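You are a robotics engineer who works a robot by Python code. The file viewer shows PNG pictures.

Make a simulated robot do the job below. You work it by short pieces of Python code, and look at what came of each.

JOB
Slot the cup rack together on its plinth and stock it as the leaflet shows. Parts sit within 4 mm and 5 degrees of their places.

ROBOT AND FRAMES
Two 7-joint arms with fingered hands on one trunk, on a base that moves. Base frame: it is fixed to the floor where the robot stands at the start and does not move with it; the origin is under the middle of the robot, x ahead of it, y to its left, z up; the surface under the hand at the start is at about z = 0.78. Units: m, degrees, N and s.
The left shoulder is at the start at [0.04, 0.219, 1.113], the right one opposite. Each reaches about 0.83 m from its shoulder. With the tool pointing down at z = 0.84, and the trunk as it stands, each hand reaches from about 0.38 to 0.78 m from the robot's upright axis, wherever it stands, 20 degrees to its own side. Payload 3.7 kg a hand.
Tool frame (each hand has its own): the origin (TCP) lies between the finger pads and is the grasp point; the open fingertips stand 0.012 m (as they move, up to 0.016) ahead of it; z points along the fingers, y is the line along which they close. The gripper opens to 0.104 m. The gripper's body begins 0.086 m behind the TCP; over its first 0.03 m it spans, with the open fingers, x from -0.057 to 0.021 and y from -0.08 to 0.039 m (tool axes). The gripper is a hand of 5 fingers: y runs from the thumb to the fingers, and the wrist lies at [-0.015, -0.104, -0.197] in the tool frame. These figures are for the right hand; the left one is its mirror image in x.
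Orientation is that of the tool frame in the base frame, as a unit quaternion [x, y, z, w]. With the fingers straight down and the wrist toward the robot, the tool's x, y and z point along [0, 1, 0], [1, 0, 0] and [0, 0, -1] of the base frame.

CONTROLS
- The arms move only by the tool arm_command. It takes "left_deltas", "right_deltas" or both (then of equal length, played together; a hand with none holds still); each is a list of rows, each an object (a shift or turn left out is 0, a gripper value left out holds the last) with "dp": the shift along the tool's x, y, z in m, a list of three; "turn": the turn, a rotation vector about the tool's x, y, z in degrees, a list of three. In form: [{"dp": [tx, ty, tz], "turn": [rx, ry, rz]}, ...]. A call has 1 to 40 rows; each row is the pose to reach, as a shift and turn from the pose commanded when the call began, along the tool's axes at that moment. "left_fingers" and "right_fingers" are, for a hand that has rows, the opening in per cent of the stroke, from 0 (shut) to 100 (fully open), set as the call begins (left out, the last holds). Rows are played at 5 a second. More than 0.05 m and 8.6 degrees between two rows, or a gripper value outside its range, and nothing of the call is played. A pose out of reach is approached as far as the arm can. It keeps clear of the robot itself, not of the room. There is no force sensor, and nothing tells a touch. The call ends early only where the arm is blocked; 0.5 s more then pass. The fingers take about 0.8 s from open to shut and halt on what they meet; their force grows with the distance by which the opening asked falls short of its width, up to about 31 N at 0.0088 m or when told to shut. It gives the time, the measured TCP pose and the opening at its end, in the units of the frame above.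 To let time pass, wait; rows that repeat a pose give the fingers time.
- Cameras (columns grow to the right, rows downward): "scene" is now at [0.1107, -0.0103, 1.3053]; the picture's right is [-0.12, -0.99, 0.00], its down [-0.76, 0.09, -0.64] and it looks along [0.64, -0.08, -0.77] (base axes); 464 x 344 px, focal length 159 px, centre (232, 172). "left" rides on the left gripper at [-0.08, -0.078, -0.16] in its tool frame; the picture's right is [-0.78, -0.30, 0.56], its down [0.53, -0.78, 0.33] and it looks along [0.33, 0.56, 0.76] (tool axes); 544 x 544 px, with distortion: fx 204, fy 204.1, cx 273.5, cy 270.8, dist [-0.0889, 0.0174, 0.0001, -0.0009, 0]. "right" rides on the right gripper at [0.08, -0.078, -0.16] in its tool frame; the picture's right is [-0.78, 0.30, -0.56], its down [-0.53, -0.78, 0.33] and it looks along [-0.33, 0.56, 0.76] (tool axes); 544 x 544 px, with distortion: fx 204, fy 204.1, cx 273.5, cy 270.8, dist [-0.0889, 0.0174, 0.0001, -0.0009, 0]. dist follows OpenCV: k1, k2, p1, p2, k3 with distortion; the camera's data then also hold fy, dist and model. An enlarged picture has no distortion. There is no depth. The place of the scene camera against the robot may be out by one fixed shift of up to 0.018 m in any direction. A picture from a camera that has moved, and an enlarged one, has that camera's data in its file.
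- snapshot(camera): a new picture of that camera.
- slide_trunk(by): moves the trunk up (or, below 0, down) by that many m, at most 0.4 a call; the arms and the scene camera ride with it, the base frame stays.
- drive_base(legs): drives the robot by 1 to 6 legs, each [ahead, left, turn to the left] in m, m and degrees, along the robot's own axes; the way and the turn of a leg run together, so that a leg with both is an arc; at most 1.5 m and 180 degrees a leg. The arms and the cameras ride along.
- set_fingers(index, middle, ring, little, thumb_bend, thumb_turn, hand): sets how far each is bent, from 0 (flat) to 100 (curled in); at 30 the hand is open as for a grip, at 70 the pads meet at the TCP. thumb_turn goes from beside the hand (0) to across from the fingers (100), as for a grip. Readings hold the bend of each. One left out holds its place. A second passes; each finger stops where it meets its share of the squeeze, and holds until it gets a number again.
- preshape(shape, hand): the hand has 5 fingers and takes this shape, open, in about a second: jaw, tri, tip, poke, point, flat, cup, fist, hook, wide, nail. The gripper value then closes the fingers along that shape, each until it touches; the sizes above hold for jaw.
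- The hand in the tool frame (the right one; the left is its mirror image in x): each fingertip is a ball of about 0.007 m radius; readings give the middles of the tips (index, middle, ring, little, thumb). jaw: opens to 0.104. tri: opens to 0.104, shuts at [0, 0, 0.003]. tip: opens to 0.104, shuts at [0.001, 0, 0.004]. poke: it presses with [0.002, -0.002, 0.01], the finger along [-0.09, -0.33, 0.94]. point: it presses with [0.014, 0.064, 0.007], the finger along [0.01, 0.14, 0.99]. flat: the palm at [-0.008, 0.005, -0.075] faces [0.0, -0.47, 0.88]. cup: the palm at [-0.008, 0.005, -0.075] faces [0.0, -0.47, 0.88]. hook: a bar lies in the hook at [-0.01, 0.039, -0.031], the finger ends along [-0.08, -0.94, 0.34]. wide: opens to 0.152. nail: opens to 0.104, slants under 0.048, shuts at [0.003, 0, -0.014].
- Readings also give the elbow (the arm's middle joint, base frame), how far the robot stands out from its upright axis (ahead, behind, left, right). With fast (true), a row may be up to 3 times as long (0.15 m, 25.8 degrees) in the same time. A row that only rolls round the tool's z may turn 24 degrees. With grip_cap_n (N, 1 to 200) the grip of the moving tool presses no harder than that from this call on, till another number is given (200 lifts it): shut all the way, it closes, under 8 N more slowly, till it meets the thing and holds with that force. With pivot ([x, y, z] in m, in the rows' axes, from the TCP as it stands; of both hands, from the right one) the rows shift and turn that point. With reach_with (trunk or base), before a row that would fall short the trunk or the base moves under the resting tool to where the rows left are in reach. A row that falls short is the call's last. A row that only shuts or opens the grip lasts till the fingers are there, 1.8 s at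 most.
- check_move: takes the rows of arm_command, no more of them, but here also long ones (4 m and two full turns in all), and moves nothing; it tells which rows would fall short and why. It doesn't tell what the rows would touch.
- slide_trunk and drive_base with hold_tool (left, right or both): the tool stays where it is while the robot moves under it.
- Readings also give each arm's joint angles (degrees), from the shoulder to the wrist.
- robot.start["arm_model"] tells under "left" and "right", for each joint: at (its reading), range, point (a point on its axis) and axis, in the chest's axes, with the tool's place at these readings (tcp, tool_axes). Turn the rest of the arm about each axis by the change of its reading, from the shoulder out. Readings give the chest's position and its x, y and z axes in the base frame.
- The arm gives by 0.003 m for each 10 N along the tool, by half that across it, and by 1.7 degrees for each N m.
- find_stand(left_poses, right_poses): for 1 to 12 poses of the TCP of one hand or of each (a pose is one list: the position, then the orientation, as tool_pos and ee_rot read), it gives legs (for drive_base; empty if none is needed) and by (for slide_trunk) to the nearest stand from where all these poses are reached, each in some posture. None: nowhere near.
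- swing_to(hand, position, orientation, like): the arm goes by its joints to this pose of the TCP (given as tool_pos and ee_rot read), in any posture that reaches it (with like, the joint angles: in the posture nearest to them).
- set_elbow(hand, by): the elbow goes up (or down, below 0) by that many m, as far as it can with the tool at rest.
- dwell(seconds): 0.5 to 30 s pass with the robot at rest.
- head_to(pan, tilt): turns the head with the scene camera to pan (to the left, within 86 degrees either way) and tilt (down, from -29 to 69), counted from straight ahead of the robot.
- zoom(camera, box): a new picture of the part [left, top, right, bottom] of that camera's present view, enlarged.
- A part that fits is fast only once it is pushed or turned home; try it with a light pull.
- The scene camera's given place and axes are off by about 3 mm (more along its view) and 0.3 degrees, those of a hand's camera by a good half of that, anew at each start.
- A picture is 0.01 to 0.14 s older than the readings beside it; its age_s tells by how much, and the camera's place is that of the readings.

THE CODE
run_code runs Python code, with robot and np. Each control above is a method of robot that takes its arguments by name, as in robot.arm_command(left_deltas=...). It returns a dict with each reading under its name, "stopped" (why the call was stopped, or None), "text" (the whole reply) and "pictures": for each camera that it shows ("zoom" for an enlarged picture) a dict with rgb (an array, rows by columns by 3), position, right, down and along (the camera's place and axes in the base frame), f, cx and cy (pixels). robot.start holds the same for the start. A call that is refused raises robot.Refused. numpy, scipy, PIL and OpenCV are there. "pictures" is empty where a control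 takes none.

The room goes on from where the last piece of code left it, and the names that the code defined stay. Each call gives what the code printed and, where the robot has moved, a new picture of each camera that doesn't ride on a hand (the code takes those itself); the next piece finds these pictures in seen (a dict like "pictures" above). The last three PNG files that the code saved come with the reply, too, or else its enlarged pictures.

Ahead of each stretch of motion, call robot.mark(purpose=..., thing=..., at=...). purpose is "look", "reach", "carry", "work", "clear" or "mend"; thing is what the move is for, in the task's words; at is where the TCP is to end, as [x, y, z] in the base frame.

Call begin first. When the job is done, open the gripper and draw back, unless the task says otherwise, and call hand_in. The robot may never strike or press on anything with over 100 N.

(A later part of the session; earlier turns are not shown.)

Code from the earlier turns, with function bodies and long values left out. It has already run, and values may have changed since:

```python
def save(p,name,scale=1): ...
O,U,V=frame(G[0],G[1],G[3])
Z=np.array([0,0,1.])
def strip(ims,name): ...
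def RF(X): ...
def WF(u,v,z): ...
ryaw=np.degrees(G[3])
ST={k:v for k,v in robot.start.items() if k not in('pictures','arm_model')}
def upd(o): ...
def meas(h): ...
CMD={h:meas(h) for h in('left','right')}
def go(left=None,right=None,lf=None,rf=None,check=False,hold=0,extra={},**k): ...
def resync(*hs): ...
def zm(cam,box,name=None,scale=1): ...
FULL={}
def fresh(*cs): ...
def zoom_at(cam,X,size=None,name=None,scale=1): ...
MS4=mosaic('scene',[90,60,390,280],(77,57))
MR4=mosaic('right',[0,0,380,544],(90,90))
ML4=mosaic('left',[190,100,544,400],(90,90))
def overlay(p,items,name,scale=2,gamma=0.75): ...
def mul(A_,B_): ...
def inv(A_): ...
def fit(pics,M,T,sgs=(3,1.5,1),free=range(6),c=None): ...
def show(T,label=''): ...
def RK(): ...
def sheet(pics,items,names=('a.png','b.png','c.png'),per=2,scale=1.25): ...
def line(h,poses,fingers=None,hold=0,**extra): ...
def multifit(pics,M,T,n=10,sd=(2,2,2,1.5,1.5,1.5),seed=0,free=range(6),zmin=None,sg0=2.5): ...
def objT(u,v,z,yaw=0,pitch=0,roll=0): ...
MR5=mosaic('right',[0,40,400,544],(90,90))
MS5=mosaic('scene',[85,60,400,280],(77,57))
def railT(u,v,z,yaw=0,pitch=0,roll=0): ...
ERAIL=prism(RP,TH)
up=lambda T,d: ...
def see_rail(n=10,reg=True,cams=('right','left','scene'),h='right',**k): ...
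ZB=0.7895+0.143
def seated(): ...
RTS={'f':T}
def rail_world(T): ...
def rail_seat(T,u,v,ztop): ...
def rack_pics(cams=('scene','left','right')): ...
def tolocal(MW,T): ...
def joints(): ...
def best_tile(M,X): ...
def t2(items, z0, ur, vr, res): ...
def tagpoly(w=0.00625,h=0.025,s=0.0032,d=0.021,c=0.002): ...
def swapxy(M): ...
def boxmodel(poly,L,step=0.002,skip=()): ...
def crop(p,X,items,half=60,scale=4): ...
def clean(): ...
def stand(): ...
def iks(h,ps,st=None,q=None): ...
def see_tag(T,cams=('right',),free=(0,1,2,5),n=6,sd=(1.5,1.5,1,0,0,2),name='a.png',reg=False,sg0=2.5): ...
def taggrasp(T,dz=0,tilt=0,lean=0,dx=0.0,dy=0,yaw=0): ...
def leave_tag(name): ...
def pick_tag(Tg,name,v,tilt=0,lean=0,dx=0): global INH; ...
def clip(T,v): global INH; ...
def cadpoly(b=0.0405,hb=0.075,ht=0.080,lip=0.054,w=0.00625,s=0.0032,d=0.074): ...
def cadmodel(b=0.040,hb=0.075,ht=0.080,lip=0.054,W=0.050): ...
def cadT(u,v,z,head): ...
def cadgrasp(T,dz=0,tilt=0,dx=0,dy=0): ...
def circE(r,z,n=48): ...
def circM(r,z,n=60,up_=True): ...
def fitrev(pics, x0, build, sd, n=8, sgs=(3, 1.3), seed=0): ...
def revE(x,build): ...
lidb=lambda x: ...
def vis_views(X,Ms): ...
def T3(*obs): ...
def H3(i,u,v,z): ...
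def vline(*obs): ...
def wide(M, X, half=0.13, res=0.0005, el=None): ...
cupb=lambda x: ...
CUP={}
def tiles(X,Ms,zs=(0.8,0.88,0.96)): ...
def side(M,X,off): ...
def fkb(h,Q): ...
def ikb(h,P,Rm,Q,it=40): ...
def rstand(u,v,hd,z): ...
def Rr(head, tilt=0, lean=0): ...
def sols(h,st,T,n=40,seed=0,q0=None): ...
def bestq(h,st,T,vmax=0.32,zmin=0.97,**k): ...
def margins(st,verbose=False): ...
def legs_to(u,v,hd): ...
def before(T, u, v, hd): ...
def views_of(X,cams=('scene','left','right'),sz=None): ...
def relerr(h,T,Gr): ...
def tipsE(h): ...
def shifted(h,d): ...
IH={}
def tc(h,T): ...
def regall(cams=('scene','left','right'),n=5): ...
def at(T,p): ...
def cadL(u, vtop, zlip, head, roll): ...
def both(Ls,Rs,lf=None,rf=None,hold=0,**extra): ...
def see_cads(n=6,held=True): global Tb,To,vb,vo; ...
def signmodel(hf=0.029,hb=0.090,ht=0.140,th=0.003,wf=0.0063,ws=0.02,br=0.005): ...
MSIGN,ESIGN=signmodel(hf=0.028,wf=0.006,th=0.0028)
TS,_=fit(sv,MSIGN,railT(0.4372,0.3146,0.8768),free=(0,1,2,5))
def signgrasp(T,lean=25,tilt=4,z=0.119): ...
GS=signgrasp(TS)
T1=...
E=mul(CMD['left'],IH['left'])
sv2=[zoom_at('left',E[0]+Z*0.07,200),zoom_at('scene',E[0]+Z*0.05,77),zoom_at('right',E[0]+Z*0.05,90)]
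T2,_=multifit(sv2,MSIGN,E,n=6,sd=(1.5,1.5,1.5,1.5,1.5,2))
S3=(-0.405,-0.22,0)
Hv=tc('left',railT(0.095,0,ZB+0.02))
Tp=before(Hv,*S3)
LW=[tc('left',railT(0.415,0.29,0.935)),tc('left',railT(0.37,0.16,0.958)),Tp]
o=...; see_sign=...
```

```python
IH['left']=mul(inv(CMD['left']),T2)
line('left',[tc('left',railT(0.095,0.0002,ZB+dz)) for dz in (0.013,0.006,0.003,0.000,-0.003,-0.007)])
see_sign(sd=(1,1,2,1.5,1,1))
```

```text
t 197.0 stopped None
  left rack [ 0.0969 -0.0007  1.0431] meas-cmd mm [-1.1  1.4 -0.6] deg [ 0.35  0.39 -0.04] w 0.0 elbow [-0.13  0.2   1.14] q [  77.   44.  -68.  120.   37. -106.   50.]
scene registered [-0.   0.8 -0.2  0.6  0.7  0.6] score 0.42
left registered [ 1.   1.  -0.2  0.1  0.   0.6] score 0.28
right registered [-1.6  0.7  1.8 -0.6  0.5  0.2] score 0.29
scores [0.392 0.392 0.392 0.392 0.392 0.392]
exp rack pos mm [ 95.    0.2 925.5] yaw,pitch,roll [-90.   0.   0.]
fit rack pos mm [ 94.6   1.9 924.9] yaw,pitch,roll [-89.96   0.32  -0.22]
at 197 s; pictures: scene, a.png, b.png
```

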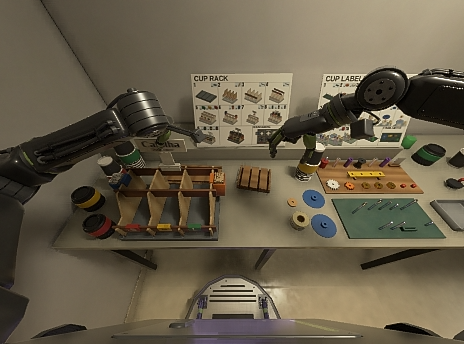

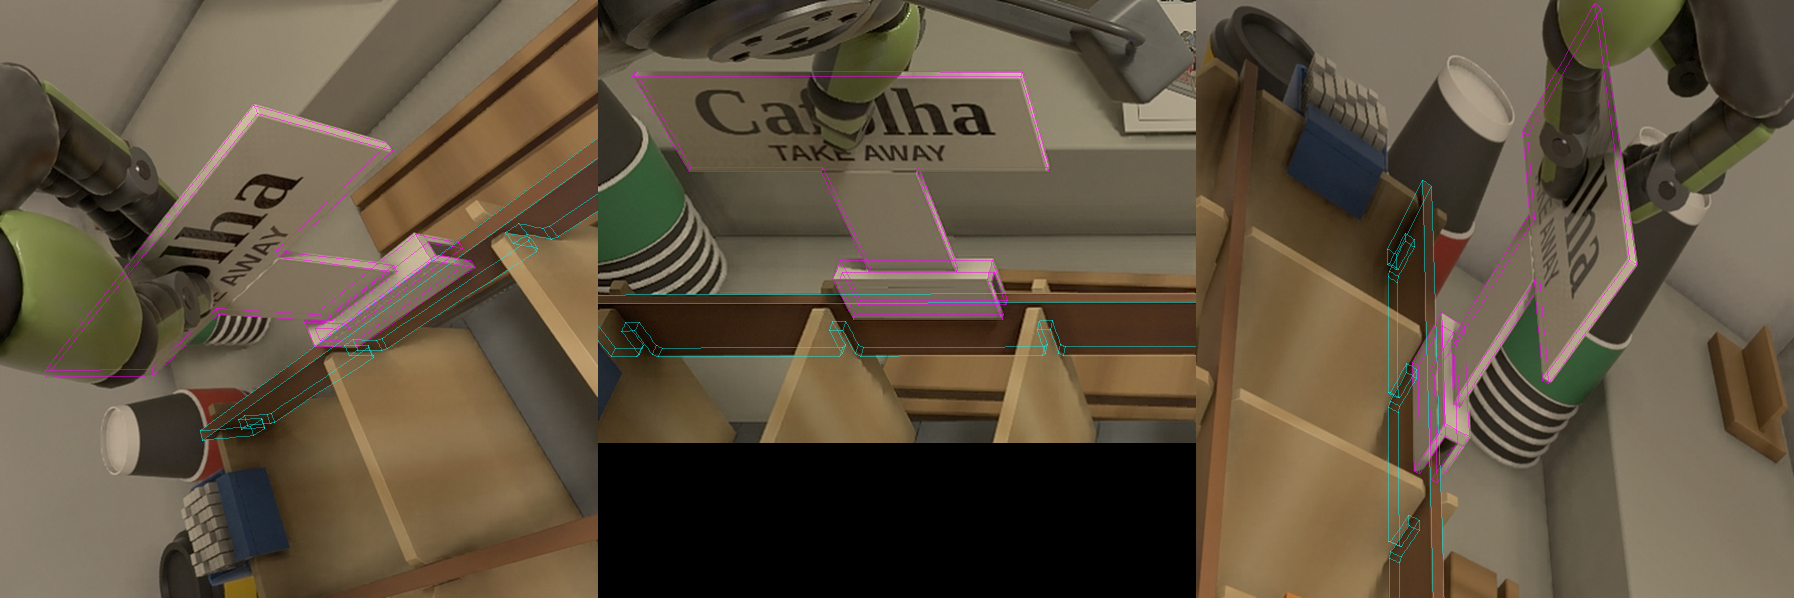

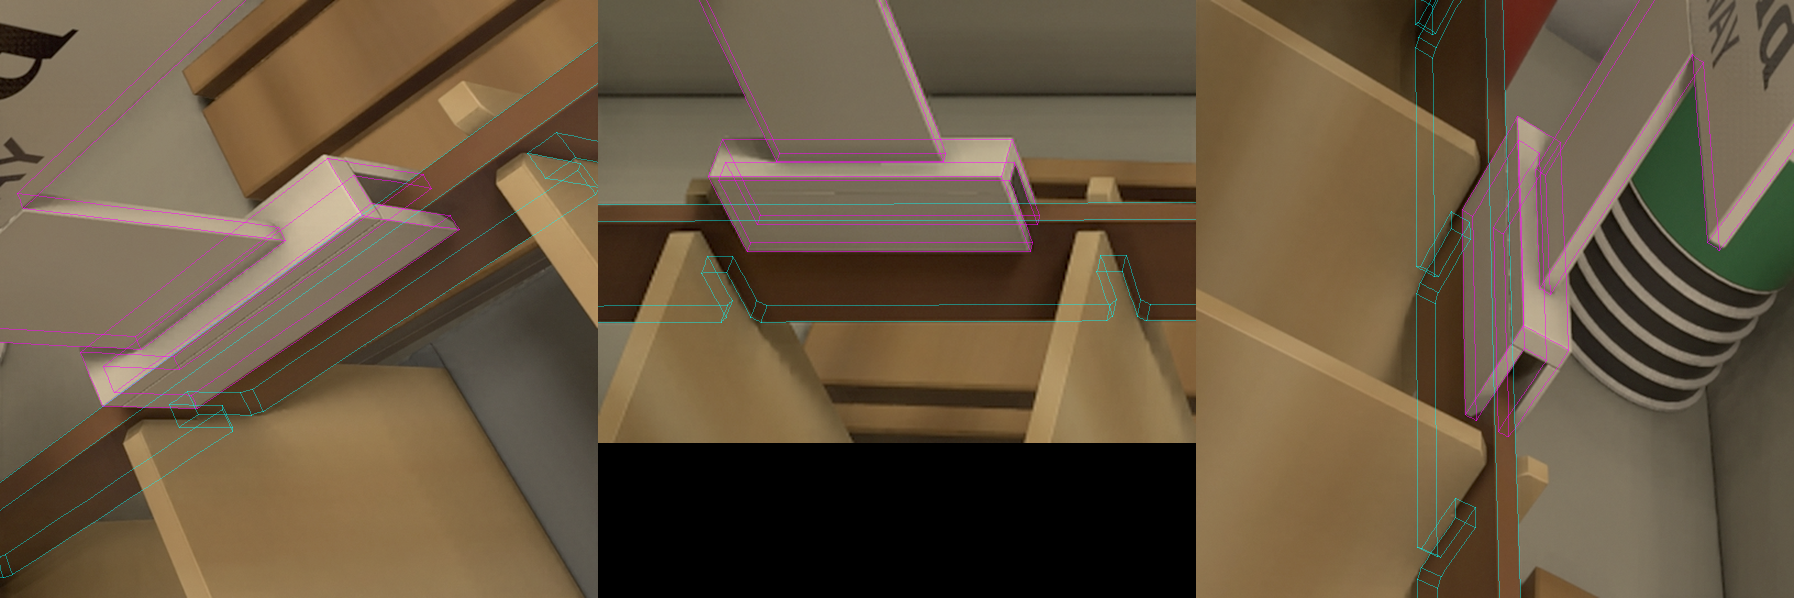

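```python
IH['left']=mul(inv(CMD['left']),T2)
robot.mark(purpose='work',thing='sign',at=tc('left',railT(0.095,0.0002,ZB-0.0255))[0].tolist())
line('left',[tc('left',railT(0.0948,0.0002,ZB+dz)) for dz in (-0.011,-0.017,-0.022,-0.0255)])
see_sign(sd=(1,1,2,1,1,1))
```

```text
t 198.1 stopped None
  left rack [ 0.0984 -0.0021  1.0281] meas-cmd mm [0.6 0.9 2.3] deg [ 0.05 -0.12 -0.1 ] w 0.0 elbow [-0.13  0.2   1.13] q [  75.   44.  -69.  120.   34. -105.   52.]
scene registered [0.5 0.8 0.  0.2 0.8 0.3] score 0.42
left registered [ 0.4  0.4 -0.5  0.2  0.4  0.8] score 0.28
right registered [-1.3  0.4  0.7  0.8  1.1 -0.6] score 0.29
scores [0.374 0.374 0.374 0.374 0.233 0.225]
exp rack pos mm [ 94.8   0.2 907. ] yaw,pitch,roll [-90.   0.   0.]
fit rack pos mm [ 94.7  -0.9 910.6] yaw,pitch,roll [-89.99  -0.14  -0.41]
at 198 s; pictures: scene, a.png, b.png
```

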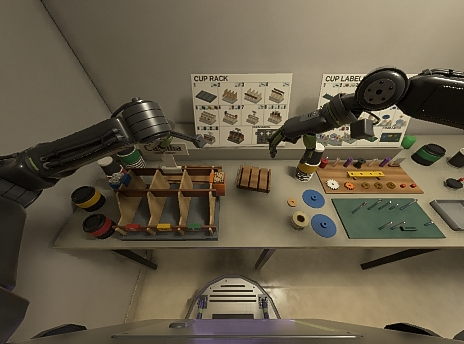

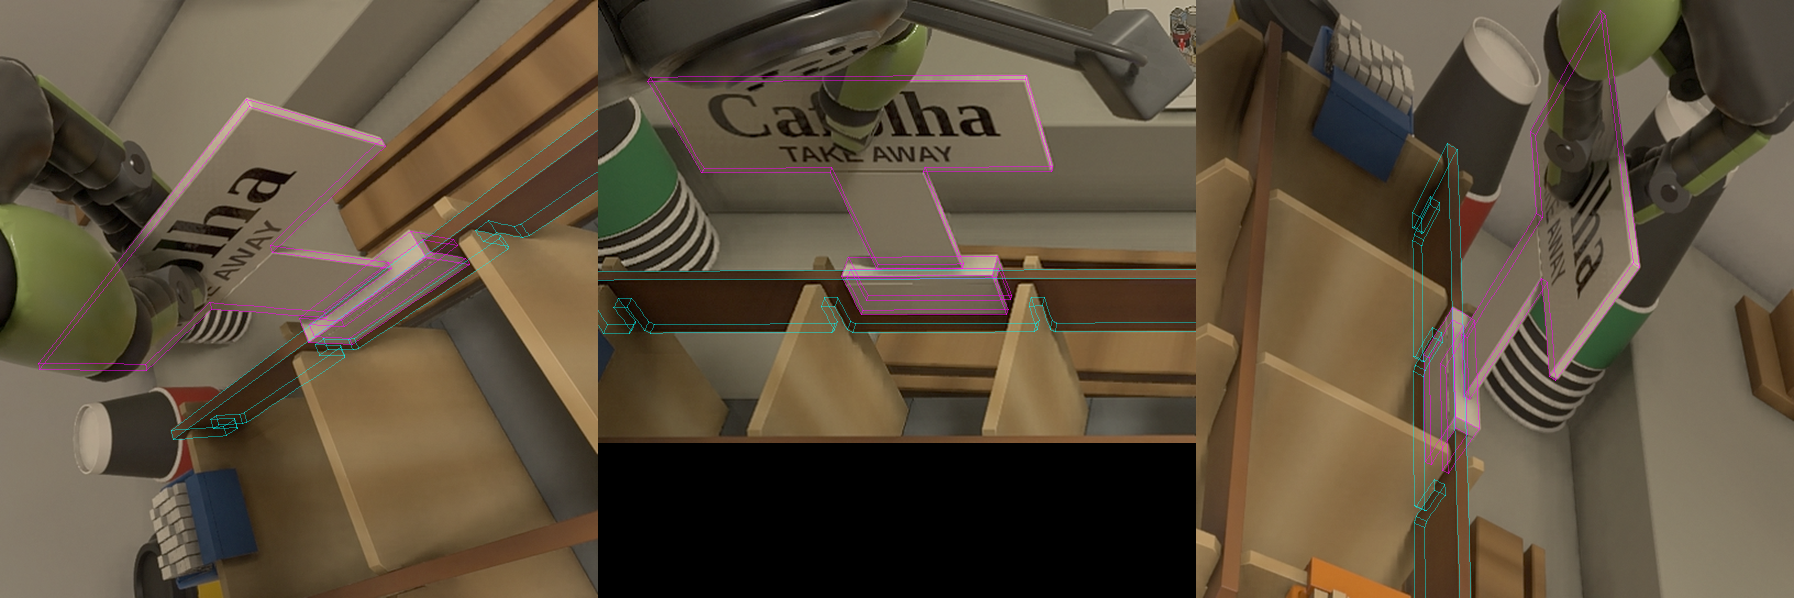

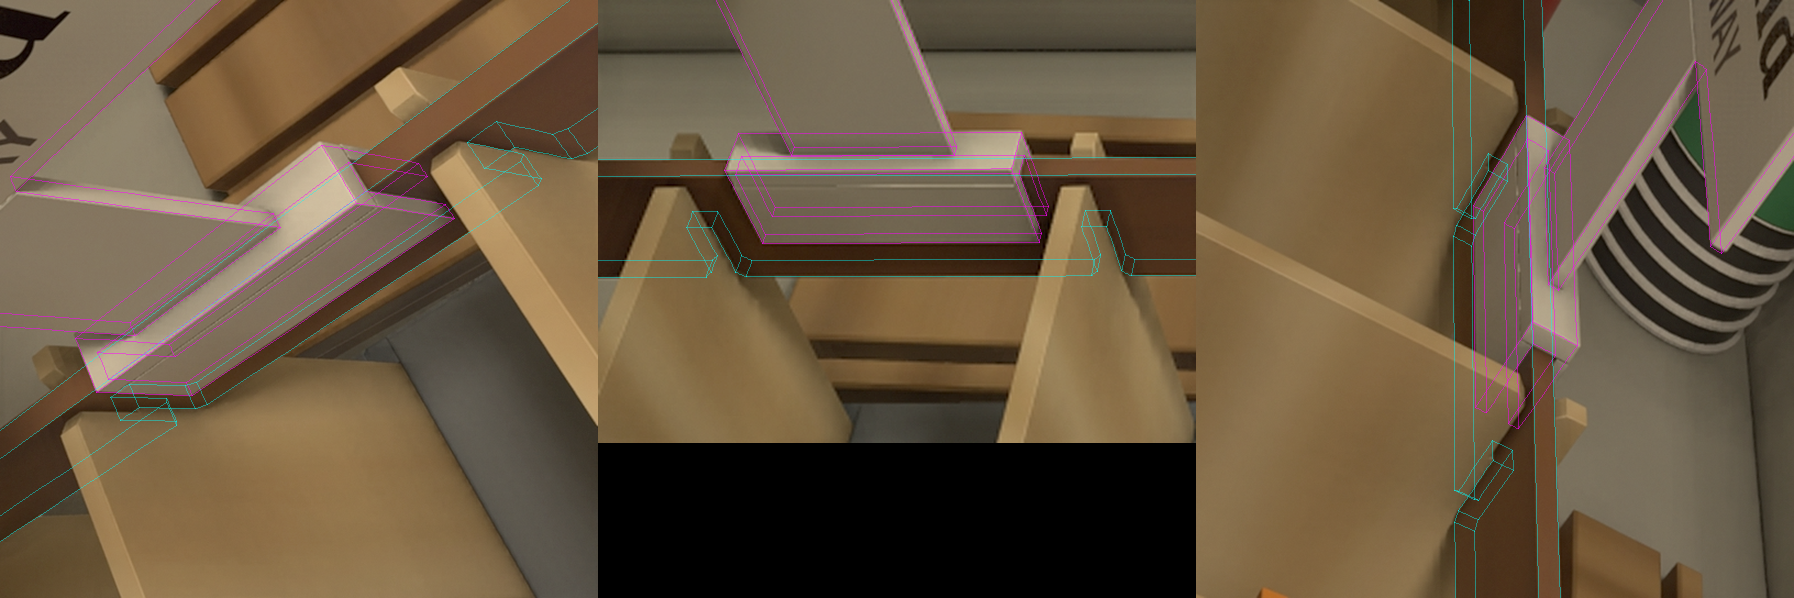

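```python
SIGN=T2
cupb2=lambda x:[(x[2],x[3],True),(x[2]+0.0009,x[3]-0.0105,False),(x[4],x[5],False),(x[6],x[7],False),(x[6],x[8],False),(x[6]-0.0015,0.7805,False)]
CUP2={}; MCUP={}; ECUP={}; TCUP={}
for nm in CUP:
    x=CUP[nm]; X=WF(x[0],x[1],0.88)
    now=[p for c in ('scene','left','right') for p in [zoom_at(c,X,77 if c=='scene' else 110)] if p]
    v=tiles(X,[MS4,ML4,MR4,MR5,MS5])+now
    x=fitrev(v,[*x[:6],x[4]+0.003,0.8885,0.833],cupb2,[.001,.001,.0005,.001,.0005,.001,.0007,.001,.001],n=3,sgs=(2,1.2)); CUP2[nm]=x
    cs=[(r,z-0.78,t) for r,z,t in cupb2(x)]
    MCUP[nm]=np.concatenate([circM(r,z,60,t) for r,z,t in cs]); ECUP[nm]=np.concatenate([circE(r,z) for r,z,t in cs]); TCUP[nm]=objT(x[0],x[1],0.78)
    if nm=='green': g_=now
    if nm=='yellow': y_=now
it=[(ECUP[k],TCUP[k],(255,0,255,120)) for k in ECUP]
sheet(g_,it,names=('a.png',),per=3,scale=1.1); sheet(y_,it,names=('b.png',),per=3,scale=1.1)
```

```text
scores [0.467 0.467 0.46 ]
best [240.5 250.9  28.2 980.2  37.6 891.6  37.3 887.9 831.2]
scores [0.553 0.537 0.477]
best [ 178.5 -551.7   24.5  967.3   35.   892.5   37.   890.4  829.5]
scores [0.472 0.461 0.451]
best [121.  248.5  21.6 951.7  29.6 892.   29.5 891.9 831.5]
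at 198 s; pictures: a.png, b.png
```

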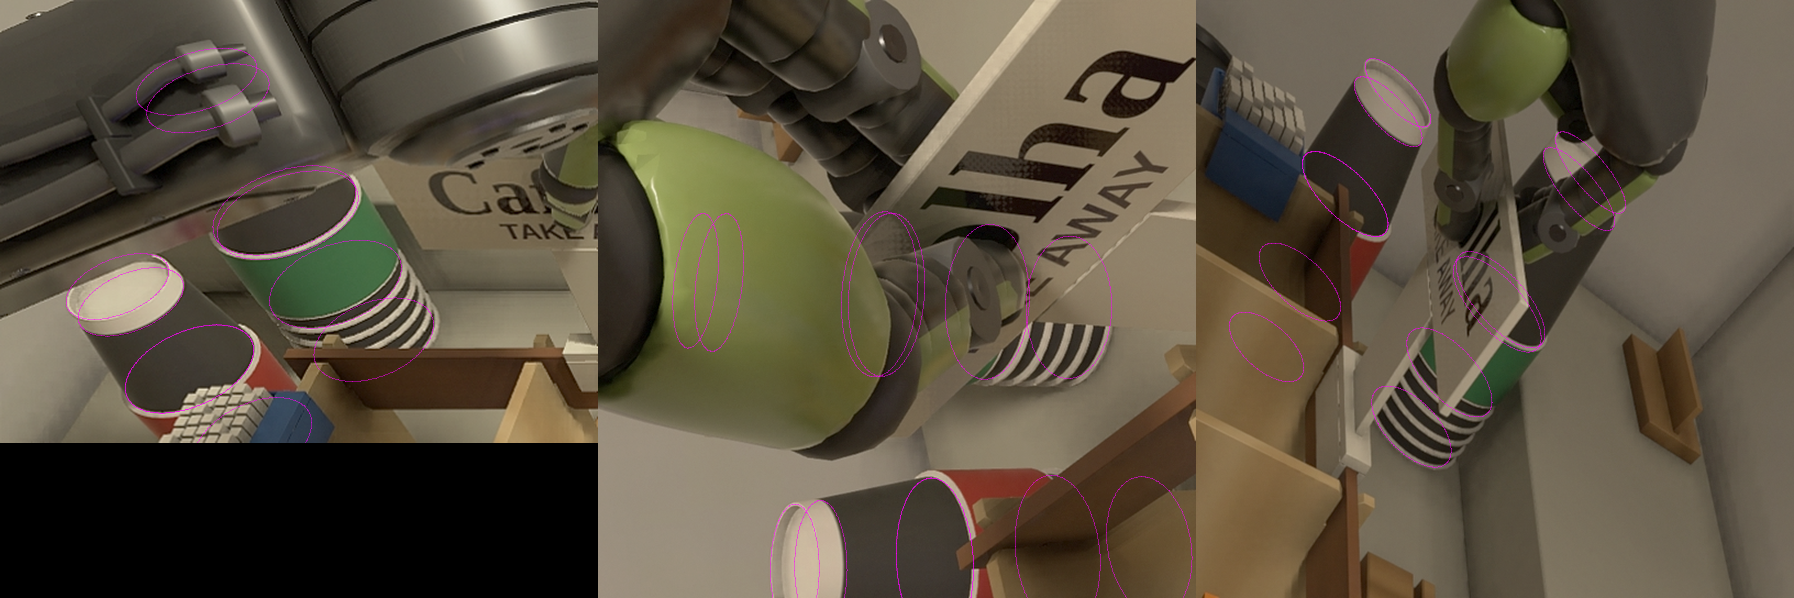

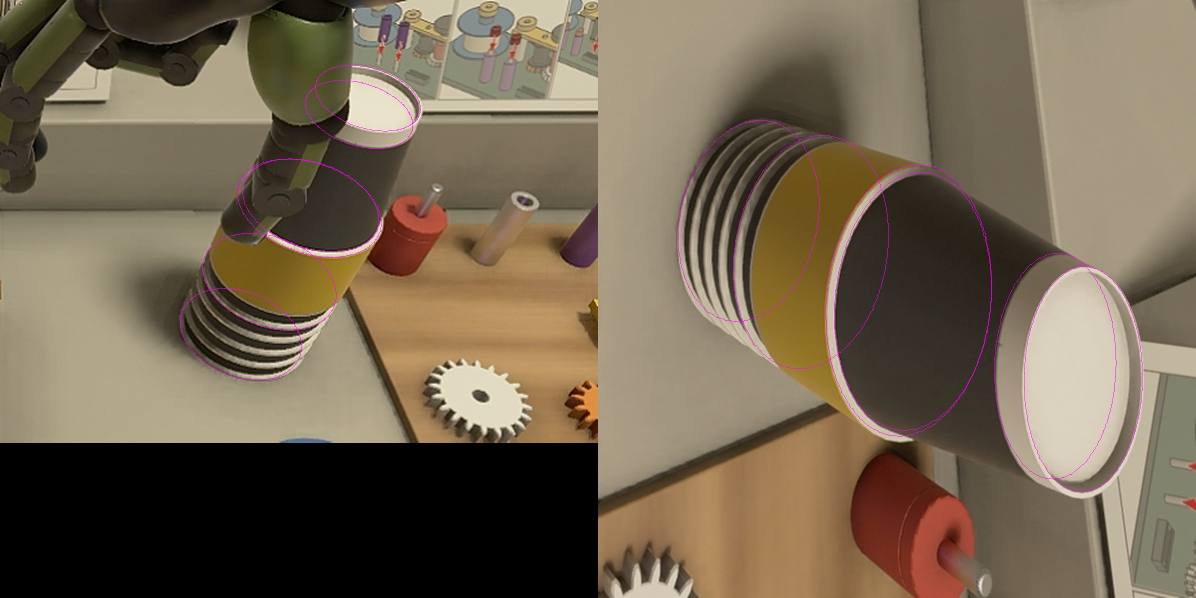

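```python
for nm,ro in (('green',0.0400),('yellow',0.0372),('red',0.0320)):
    x=CUP2[nm].copy(); x[6]=ro; x[7]=0.8904; x[8]=0.8297; CUP2[nm]=x
    cs=[(r,z-0.78,t) for r,z,t in cupb2(x)]
    MCUP[nm]=np.concatenate([circM(r,z,60,t) for r,z,t in cs]); ECUP[nm]=np.concatenate([circE(r,z) for r,z,t in cs])
def cupgrasp(T,nm,head,lean,below=0.017): return (T[0]+T[1][:,2]*(CUP2[nm][3]-0.78-below),Rr(head,0,lean))
GG=cupgrasp(TCUP['green'],'green',-40,22); GY=cupgrasp(TCUP['yellow'],'yellow',60,-25)
pL,RL=CMD['left']
robot.mark(purpose='clear',thing='sign',at=(pL+Z*0.05).tolist())
line('left',[(pL+Z*0.003,RL),(pL+Z*0.004,RL),(pL+Z*0.016,RL),(pL+Z*0.04,RL)],fingers=72)
pL,RL=CMD['left']
LW=[(pL+Z*0.02+V*0.03,RL),(GG[0]+Z*0.10-V*0.04-U*0.02,GG[1]),up(GG,0.042)]
RW=[(GY[0]+Z*0.095+V*0.03-U*0.03,GY[1]),up(GY,0.042)]
o=go(left=LW,right=RW,check=True,v=0.04,blend=0.03)
if 'every row is in reach' in o['text']:
    robot.mark(purpose='reach',thing='green cups and yellow cups',at=GG[0].tolist())
    go(left=LW,right=RW,rf=66,v=0.04,blend=0.03)
    fresh('scene','left','right'); regall(('scene',),n=3)
    def cupview(h,nm,T,free=(0,1,2),sz=150,n=5):
        p=zoom_at(h,T[0]+Z*(CUP2[nm][3]-0.78-0.04),sz); T1,_=multifit([p],MCUP[nm],T,n=n,sd=(2,2,1.5,1,1,0),free=free); show(T,nm+' known'); show(T1,nm+' by hand camera'); return p,T1
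    pl,Tg=cupview('left','green',TCUP['green']); pr,Ty=cupview('right','yellow',TCUP['yellow'])
    sheet([pl,pr],[(ECUP['green'],Tg,(255,0,255,120)),(ECUP['yellow'],Ty,(255,0,255,120)),tipsE('left'),tipsE('right')],names=('a.png',),scale=1.5)
    ps=[zoom_at('scene',GG[0]+Z*0.02,60),zoom_at('scene',GY[0]+Z*0.02,60),zoom_at('scene',SIGN[0]+Z*0.06,77)]
    T2,_=fit(ps[2:],MSIGN,SIGN,free=(1,0,3,4)); show(T2,'sign')
    sheet(ps,[(ECUP[k],TCUP[k],(255,0,255,120)) for k in TCUP]+[tipsE('left'),tipsE('right'),(ESIGN,SIGN,(0,255,255,120))],names=('b.png',),per=3,scale=1.1)
```

```text
t 199.4 stopped None
  left rack [ 0.097  -0.002   1.0664] meas-cmd mm [-0.8  1.1  0.6] deg [ 0.1   0.19 -0.04] w 0.0736 elbow [-0.12  0.2   1.15] q [  79.   43.  -66.  120.   39. -108.   49.]
10 rows; every row is in reach
left fingertips at the last pose, as now bent (base frame): [[0.874, 0.207, 0.999], [0.886, 0.215, 1.005], [0.852, 0.253, 1.069], [0.858, 0.258, 1.079], [0.83, 0.286, 1.003]]
right fingertips at the last pose, as now bent (base frame): [[0.588, -0.473, 0.985], [0.6, -0.485, 0.992], [0.558, -0.509, 1.053], [0.562, -0.515, 1.064], [0.535, -0.535, 0.99]]
t 202.5 stopped None
  left rack [0.241  0.2532 1.004 ] meas-cmd mm [ 0.5  2.3 -1.2] deg [-0.15 -0.06 -0.06] w 0.0762 elbow [-0.17  0.24  1.14] q [ 74.  54. -56.  56.  83. -61. -52.]
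  right rack [ 0.1786 -0.5502  0.9914] meas-cmd mm [ 0.1  1.5 -0.9] deg [-0.01 -0.04  0.01] w 0.0704 elbow [-0.21 -0.72  1.22] q [ 103.   63. -110.   90.  101.  -38.  -46.]
scene registered [ 0.6  0.5 -0.6  0.2  0.3  0.5] score 0.43
scores [0.567 0.567 0.566 0.565 0.239]
green known rack pos mm [240.5 250.9 780. ] yaw,pitch,roll [0. 0. 0.]
green by hand camera rack pos mm [241.7 250.8 782.2] yaw,pitch,roll [0. 0. 0.]
scores [0.52  0.52  0.52  0.52  0.229]
yellow known rack pos mm [ 178.5 -551.7  780. ] yaw,pitch,roll [0. 0. 0.]
yellow by hand camera rack pos mm [ 178.3 -550.7  779.2] yaw,pitch,roll [0. 0. 0.]
sign rack pos mm [ 94.9  -0.7 910.6] yaw,pitch,roll [-89.99   0.18   0.1 ]
at 203 s; pictures: scene, a.png, b.png
```

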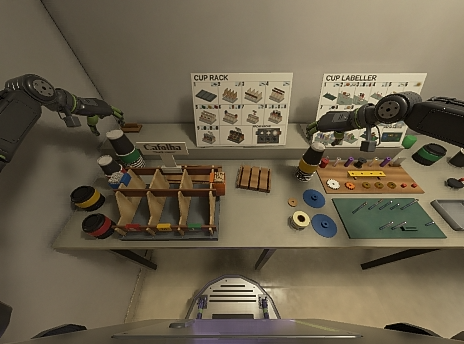

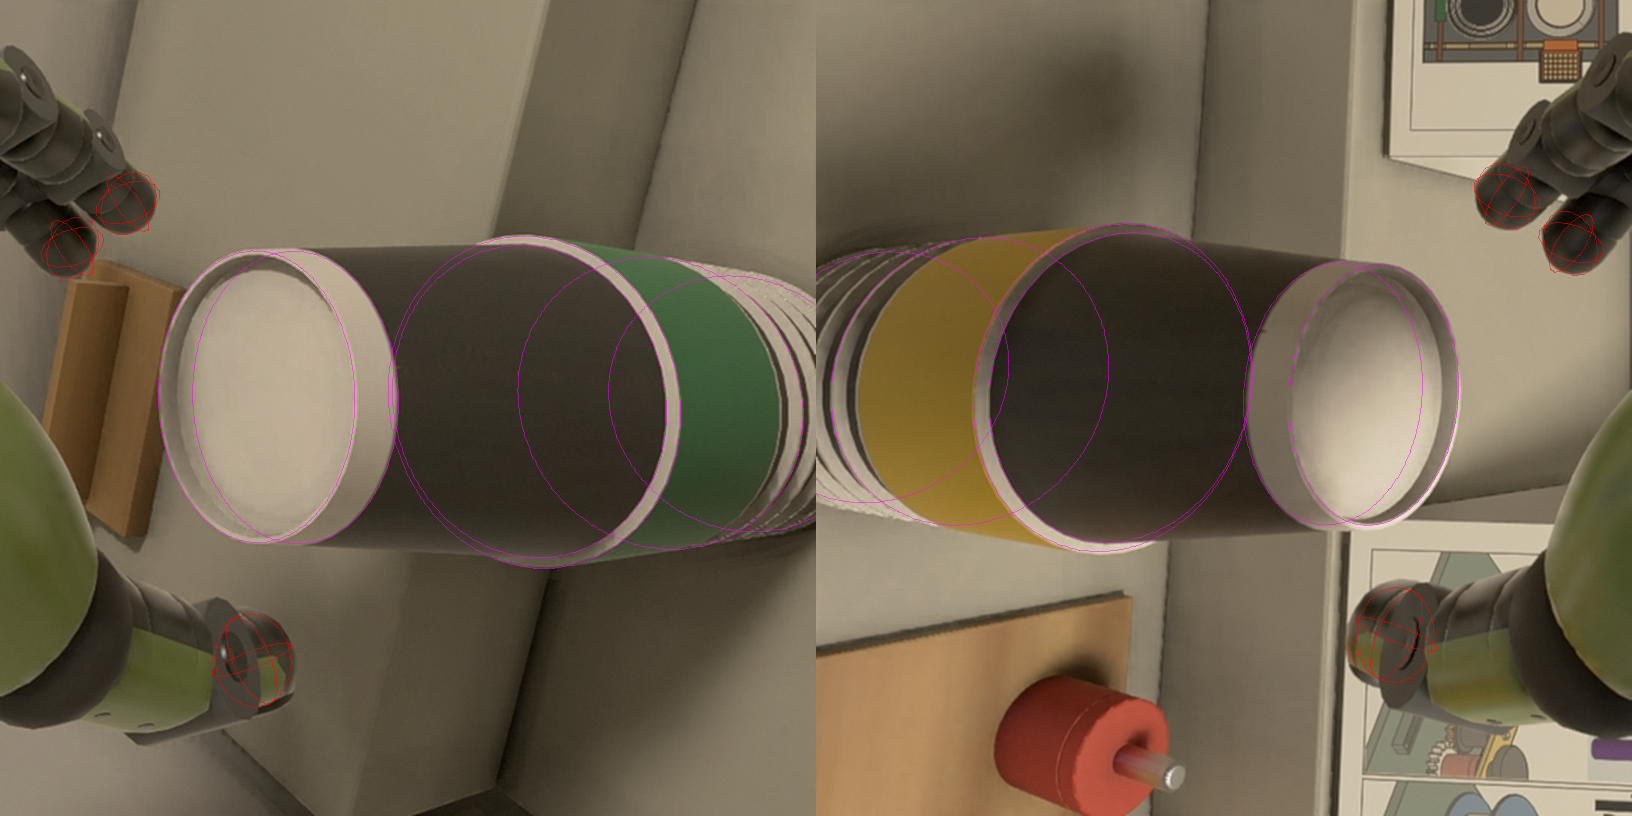

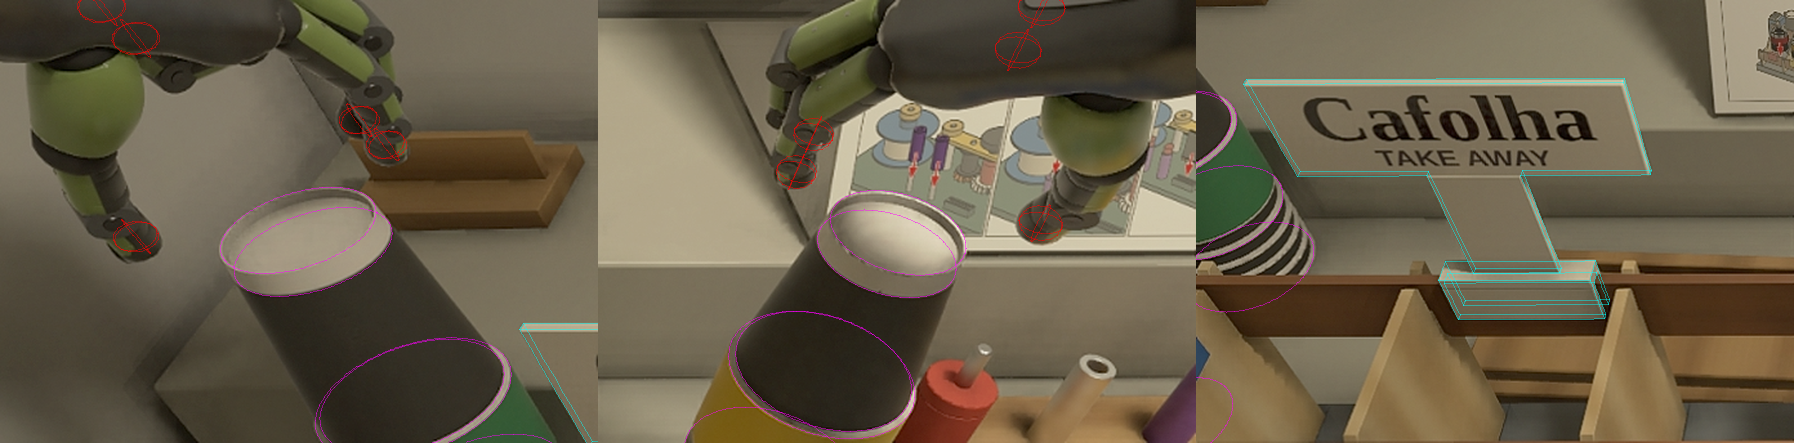

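```python
def goal(h,T,nm,below=0.017):
    p,R=meas(h); pc,Rc=CMD[h]; zt=Rc[:,2].copy(); zt[2]=0
    return (pc+(T[0]+Z*(CUP2[nm][3]-0.78-below)-0.0035*zt-p),Rc)
L2=goal('left',Tg,'green'); R2=goal('right',Ty,'yellow'); print(RF(L2[0]),RF(R2[0]))
go(left=[up(L2,0.025),L2],right=[up(R2,0.025),R2],v=0.015,blend=0.008)
both([L2],[R2],lf=49,rf=43)
IH['left']=mul(inv(L2),(TCUP['green'][0],RK())); IH['right']=mul(inv(R2),(TCUP['yellow'][0],RK()))
robot.mark(purpose='carry',thing='green cups and yellow cups',at=WF(0.0475,-0.1,0.99).tolist())
both([(L2[0]+Z*d-U*d*0.25,L2[1]) for d in (0.004,0.012,0.025)],[up(R2,d) for d in (0.004,0.012,0.025)])
def see_cup(h,nm,E=None,cams=('scene','left','right'),n=5,name='a.png',sd=(2,2,1.5,1.5,1.5,0),zs=(0.04,0.14)):
    E=mul(CMD[h],IH[h]) if E is None else E; ps=[]
    for c in cams:
        for z in ((0.11,) if c==h else zs):
            p=zoom_at(c,E[0]+Z*z,200 if c==h else (60 if c=='scene' else 90))
            if p: ps.append(p)
    T,_=multifit(ps,MCUP[nm],E,n=n,sd=sd,free=(0,1,2,3,4)); show(E,nm+' exp'); show(T,nm+' fit'); print('   top',at(T,[0,0,CUP2[nm][3]-0.78]))
    ims=[overlay(p,[(ECUP[nm],T,(255,0,255,130))],None,(440 if len(ps)>3 else 580)/p['rgb'].shape[1]*(1 if len(ps)<5 else 0.85)) for p in ps]; strip(ims,name); return T
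fresh('scene','left','right'); regall(('scene',),n=3)
Tg=see_cup('left','green',cams=('scene','left')); Ty=see_cup('right','yellow',cams=('scene','right'),name='b.png')
print(ST['left_fingertips'],ST['right_fingertips'])
```

```text
[0.2403 0.2475 0.9666] [ 0.177  -0.5514  0.9503]
t 204.0 stopped None
  left rack [0.2384 0.2492 0.9672] meas-cmd mm [-2.   1.7  0.6] deg [ 0.1  -0.1  -0.02] w 0.0762 elbow [-0.18  0.24  1.13] q [ 69.  54. -57.  57.  83. -56. -52.]
  right rack [ 0.1784 -0.5512  0.9501] meas-cmd mm [ 1.4  0.2 -0.2] deg [-0.01 -0.04  0.01] w 0.0704 elbow [-0.2  -0.71  1.21] q [  97.   62. -110.   90.  100.  -33.  -46.]
t 205.4 stopped None
  left rack [0.2385 0.2492 0.9672] meas-cmd mm [-1.9  1.6  0.6] deg [-0.1   0.08  0.08] w 0.0499 elbow [-0.18  0.24  1.13] q [ 69.  54. -57.  57.  83. -56. -52.]
  right rack [ 0.1787 -0.5514  0.9504] meas-cmd mm [1.7 0.  0.1] deg [ 0.11 -0.09 -0.07] w 0.0463 elbow [-0.2  -0.71  1.21] q [  97.   62. -110.   90.  100.  -33.  -46.]
t 207.3 stopped None
  left rack [0.2338 0.2489 0.9922] meas-cmd mm [-0.3  1.4  0.6] deg [-0.1   0.08  0.08] w 0.0521 elbow [-0.18  0.25  1.14] q [ 71.  55. -56.  60.  83. -59. -50.]
  right rack [ 0.1772 -0.55    0.9746] meas-cmd mm [ 0.2  1.4 -0.7] deg [ 0.16  0.01 -0.08] w 0.0472 elbow [-0.2  -0.72  1.21] q [ 100.   63. -109.   91.  100.  -36.  -45.]
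scene registered [0.3 1.2 0.3 0.2 0.8 0.3] score 0.43
scores [0.549 0.549 0.549 0.549 0.548]
green exp rack pos mm [234.3 250.9 805. ] yaw,pitch,roll [ 0.  0. -0.]
green fit rack pos mm [234.7 255.4 803.7] yaw,pitch,roll [0.01 0.33 0.62]
   top [ 235.9  253.3 1003.9]
scores [0.514 0.514 0.511 0.469 0.448]
yellow exp rack pos mm [ 178.5 -551.7  805. ] yaw,pitch,roll [-0.  0.  0.]
yellow fit rack pos mm [ 176.7 -552.1  804.6] yaw,pitch,roll [-0.    0.32 -0.16]
   top [ 177.8 -551.6  991.9]
[[-0.0091, 0.0317, 0.0038], [0.0092, 0.0319, 0.0036], [0.0252, -0.0042, -0.0649], [0.0372, -0.0066, -0.0702], [-0.0007, -0.0362, 0.0018]] [[0.0089, 0.0312, 0.0044], [-0.0093, 0.0292, 0.0033], [-0.025, -0.0042, -0.0655], [-0.0367, -0.0062, -0.0698], [-0.0005, -0.0327, 0.0032]]
at 207 s; pictures: scene, a.png, b.png
```

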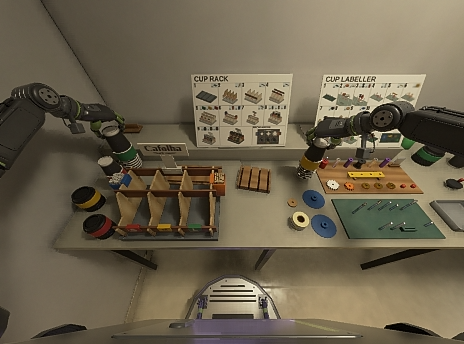

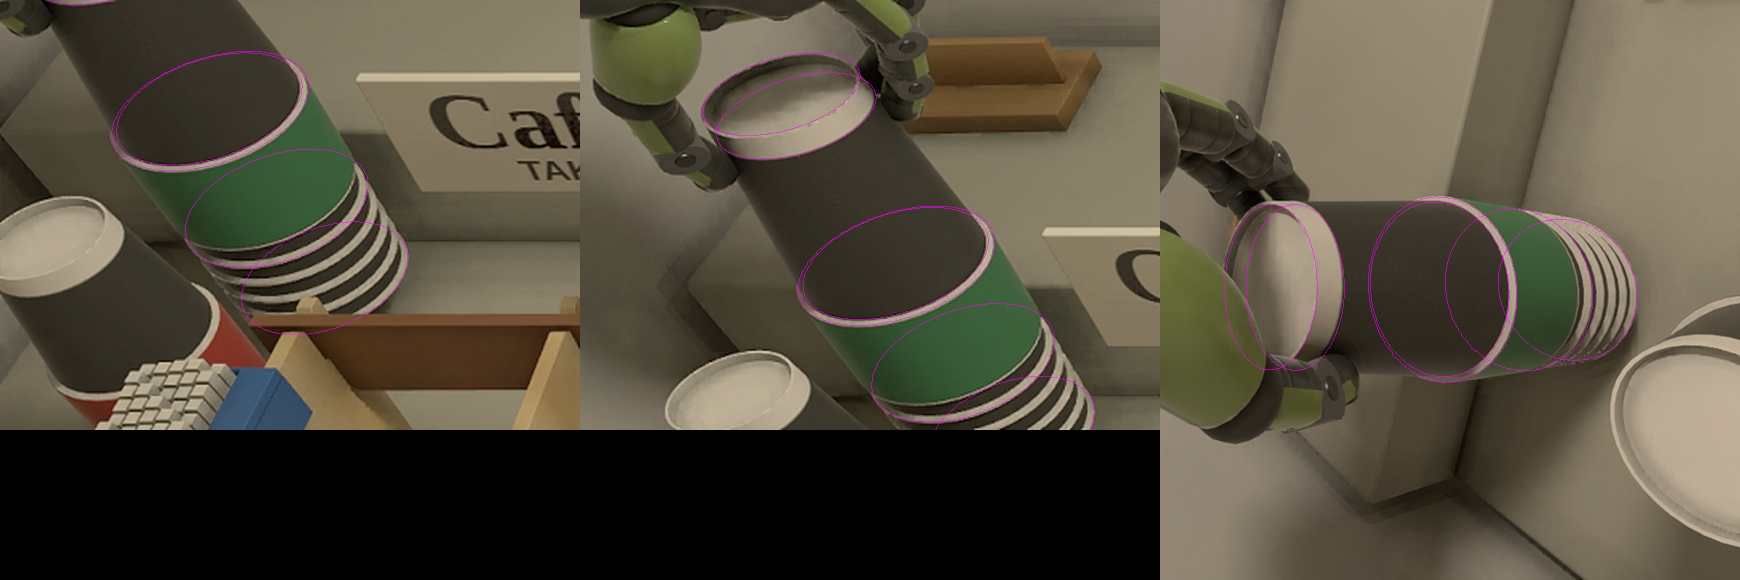

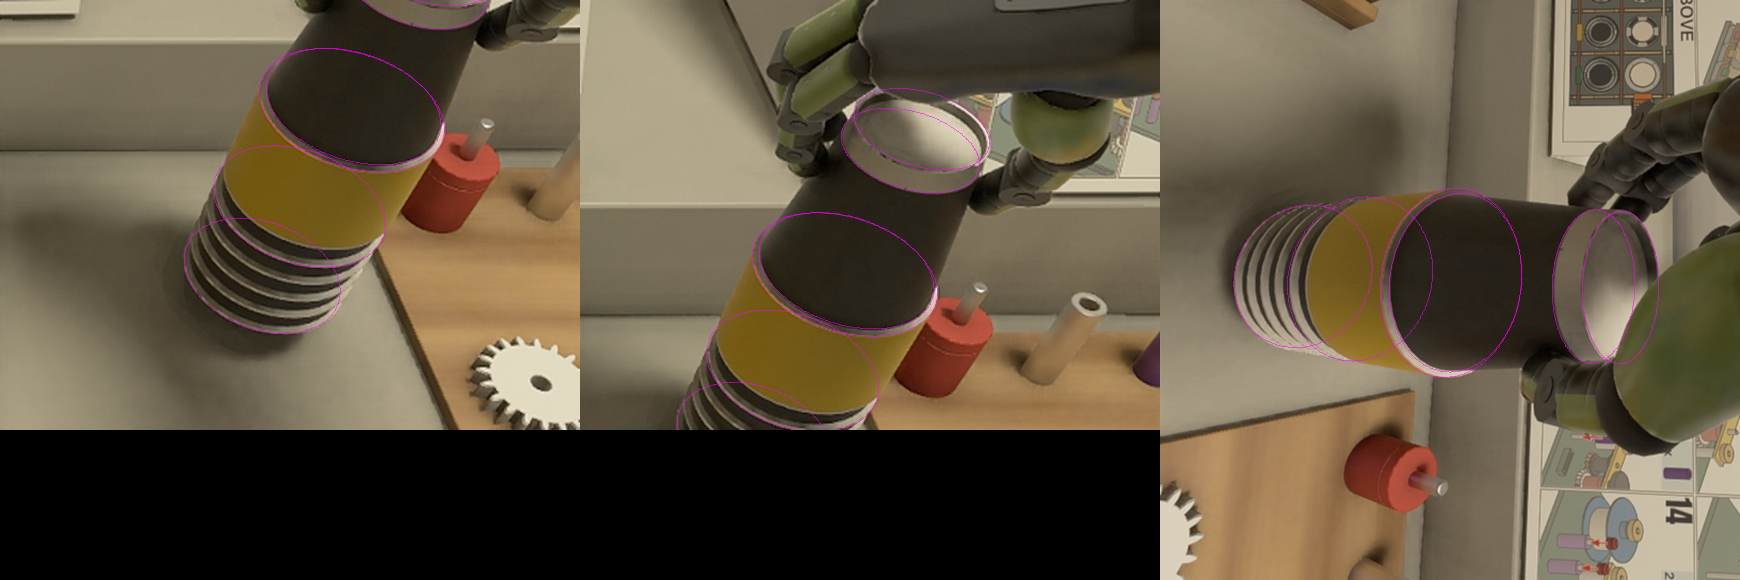

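```python
IH['left']=mul(inv(CMD['left']),Tg); IH['right']=mul(inv(CMD['right']),Ty)
HD={'left':-40,'right':60}
def cupT(h,u,v,z,head): return tc(h,objT(u,v,z,head-HD[h]))
LW=[cupT('left',0.228,0.235,0.89,-42),cupT('left',0.19,0.17,0.963,-50),cupT('left',0.055,0.165,0.963,-65),cupT('left',0.003,0.06,0.96,-75),cupT('left',0.02,-0.07,0.955,-82),cupT('left',0.0465,-0.0985,0.945,-85)]
RW=[cupT('right',0.165,-0.53,0.87,62),cupT('right',0.06,-0.37,0.95,78)]
o=go(left=LW,right=RW,check=True,v=0.03,blend=0.03)
if 'every row is in reach' in o['text']:
    go(left=LW,right=RW,v=0.03,blend=0.03)
    fresh('scene','left','right'); regall(n=4)
    Tg=see_cup('left','green'); save(FULL['left'],'l.png',1.5); save(FULL['right'],'r.png',1.5)
```

```text
23 rows; every row is in reach
left fingertips at the last pose, as now bent (base frame): [[0.549, -0.063, 1.127], [0.565, -0.066, 1.133], [0.562, -0.028, 1.203], [0.572, -0.028, 1.212], [0.571, 0.003, 1.13]]
right fingertips at the last pose, as now bent (base frame): [[0.511, -0.266, 1.114], [0.525, -0.275, 1.121], [0.495, -0.299, 1.191], [0.502, -0.304, 1.2], [0.487, -0.326, 1.118]]
t 212.5 stopped None
  left rack [ 0.0408 -0.1011  1.1319] meas-cmd mm [-0.4  0.3 -1. ] deg [-0.13  0.26  0.23] w 0.052 elbow [-0.15  0.23  1.18] q [ 85.  50. -57. 116.  95. -75. -26.]
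  right rack [ 0.061  -0.3699  1.1211] meas-cmd mm [1.7 0.  0.4] deg [-0.    0.48 -0.08] w 0.0476 elbow [-0.2  -0.7   1.28] q [ 121.   57. -104.  117.  102.  -51.  -25.]
scene registered [ 0.5  0.6 -0.8  0.5  0.2  0.4] score 0.39
left registered [-3.1 -0.7 -2.3 -0.5 -1.5  1.2] score 0.32
right registered [-2.4  0.6  1.9  0.1  0.7 -0.4] score 0.23
scores [0.536 0.536 0.536 0.536 0.535]
green exp rack pos mm [ 46.5 -98.5 945. ] yaw,pitch,roll [-45.   0.   0.]
green fit rack pos mm [  43.9 -101.2  945.8] yaw,pitch,roll [-45.    -0.82  -0.13]
   top [  42.2  -98.9 1146. ]
at 213 s; pictures: scene, a.png, l.png, r.png
```

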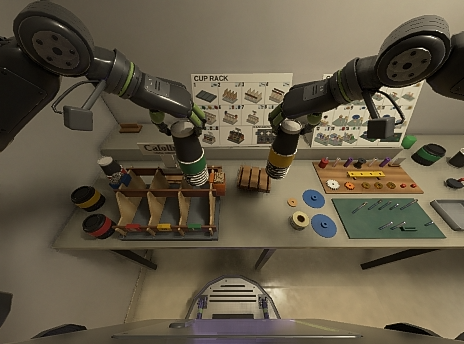

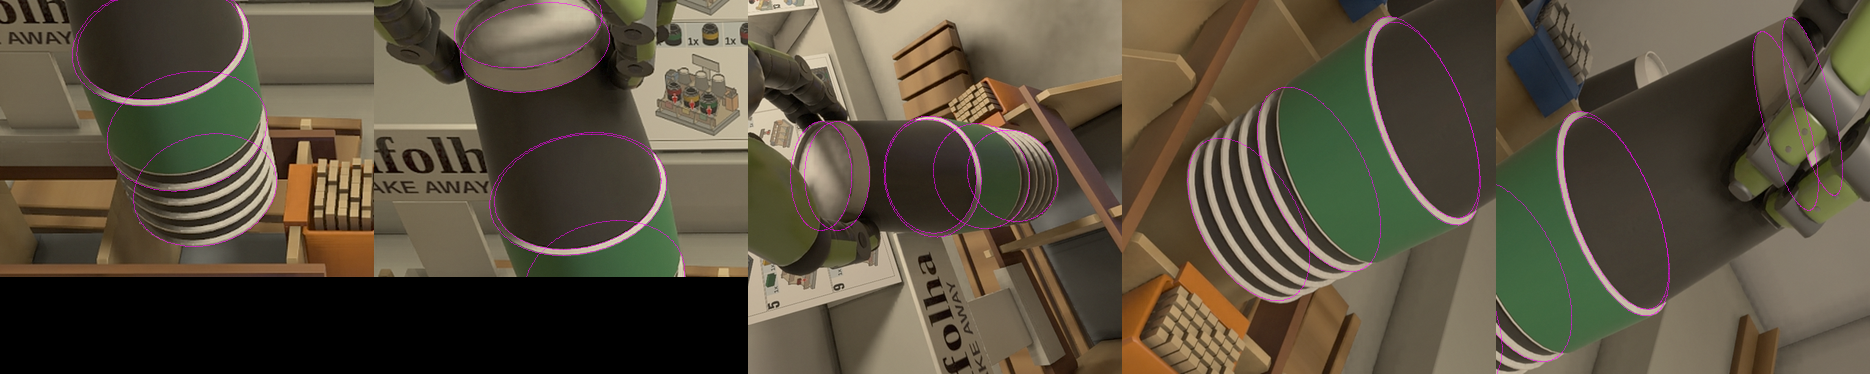

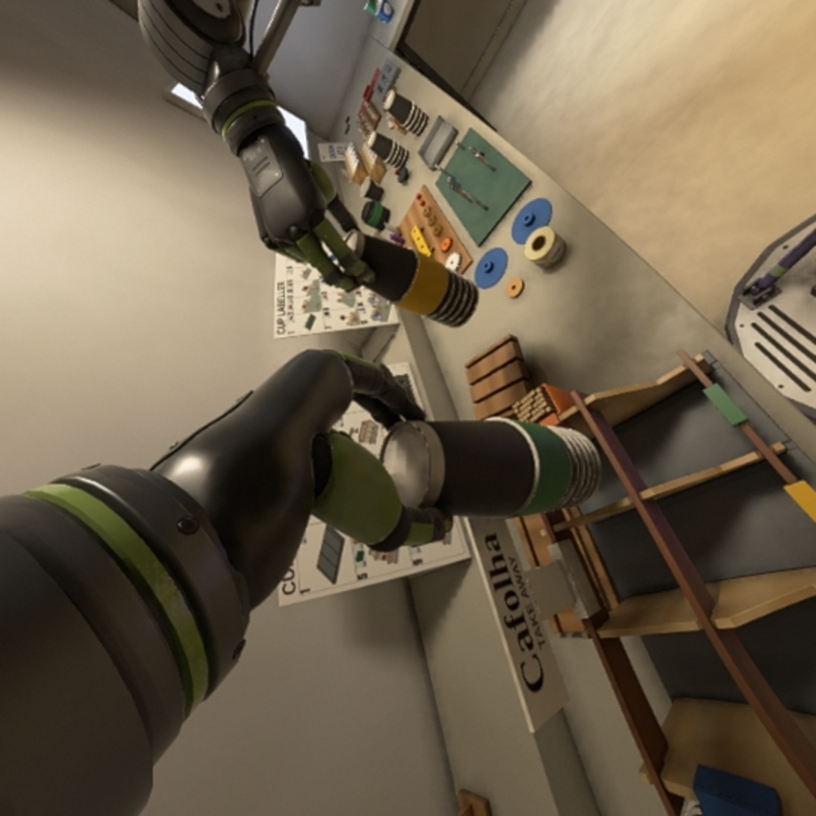

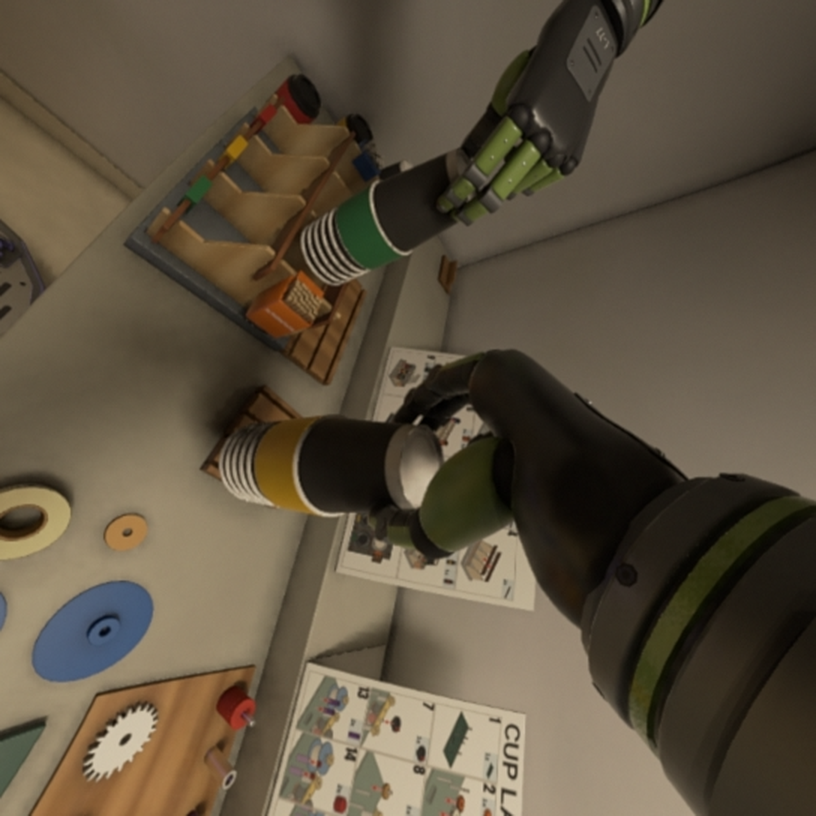

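```python
PG4=zm('left',[215,85,305,175]); PG5=zm('scene',[387,125,464,182])
IH['left']=mul(inv(CMD['left']),Tg)
LW=[cupT('left',0.0477,-0.0985,0.938,-85),cupT('left',0.0477,-0.0988,0.90,-85),cupT('left',0.0475,-0.0997,0.812,-85)]
go(left=LW,v=0.016,blend=0.004)
fresh('scene','left','right'); regall(n=4)
Tg=see_cup('left','green',zs=(0.15,)); save(PG4,'b.png',1.6)
```

```text
t 215.2 stopped None
  left rack [ 0.0453 -0.1021  1.0016] meas-cmd mm [-0.9 -0.   2.4] deg [-0.11 -0.1   0.27] w 0.0526 elbow [-0.17  0.24  1.12] q [ 68.  53. -63. 120.  80. -62. -29.]
scene registered [ 1.   0.3 -0.5  0.1  0.2  0.2] score 0.39
left registered [-2.5 -0.4 -0.6 -1.7  0.9  1.1] score 0.29
right registered [-1.7  0.6  2.   0.1  0.2 -0.2] score 0.24
scores [0.371 0.371 0.37  0.37  0.183]
green exp rack pos mm [ 47.5 -99.7 812. ] yaw,pitch,roll [-45.   0.  -0.]
green fit rack pos mm [ 50.6 -99.5 813.2] yaw,pitch,roll [-45.    -0.35   0.76]
   top [  47.9 -100.5 1013.4]
at 215 s; pictures: scene, a.png, b.png
```

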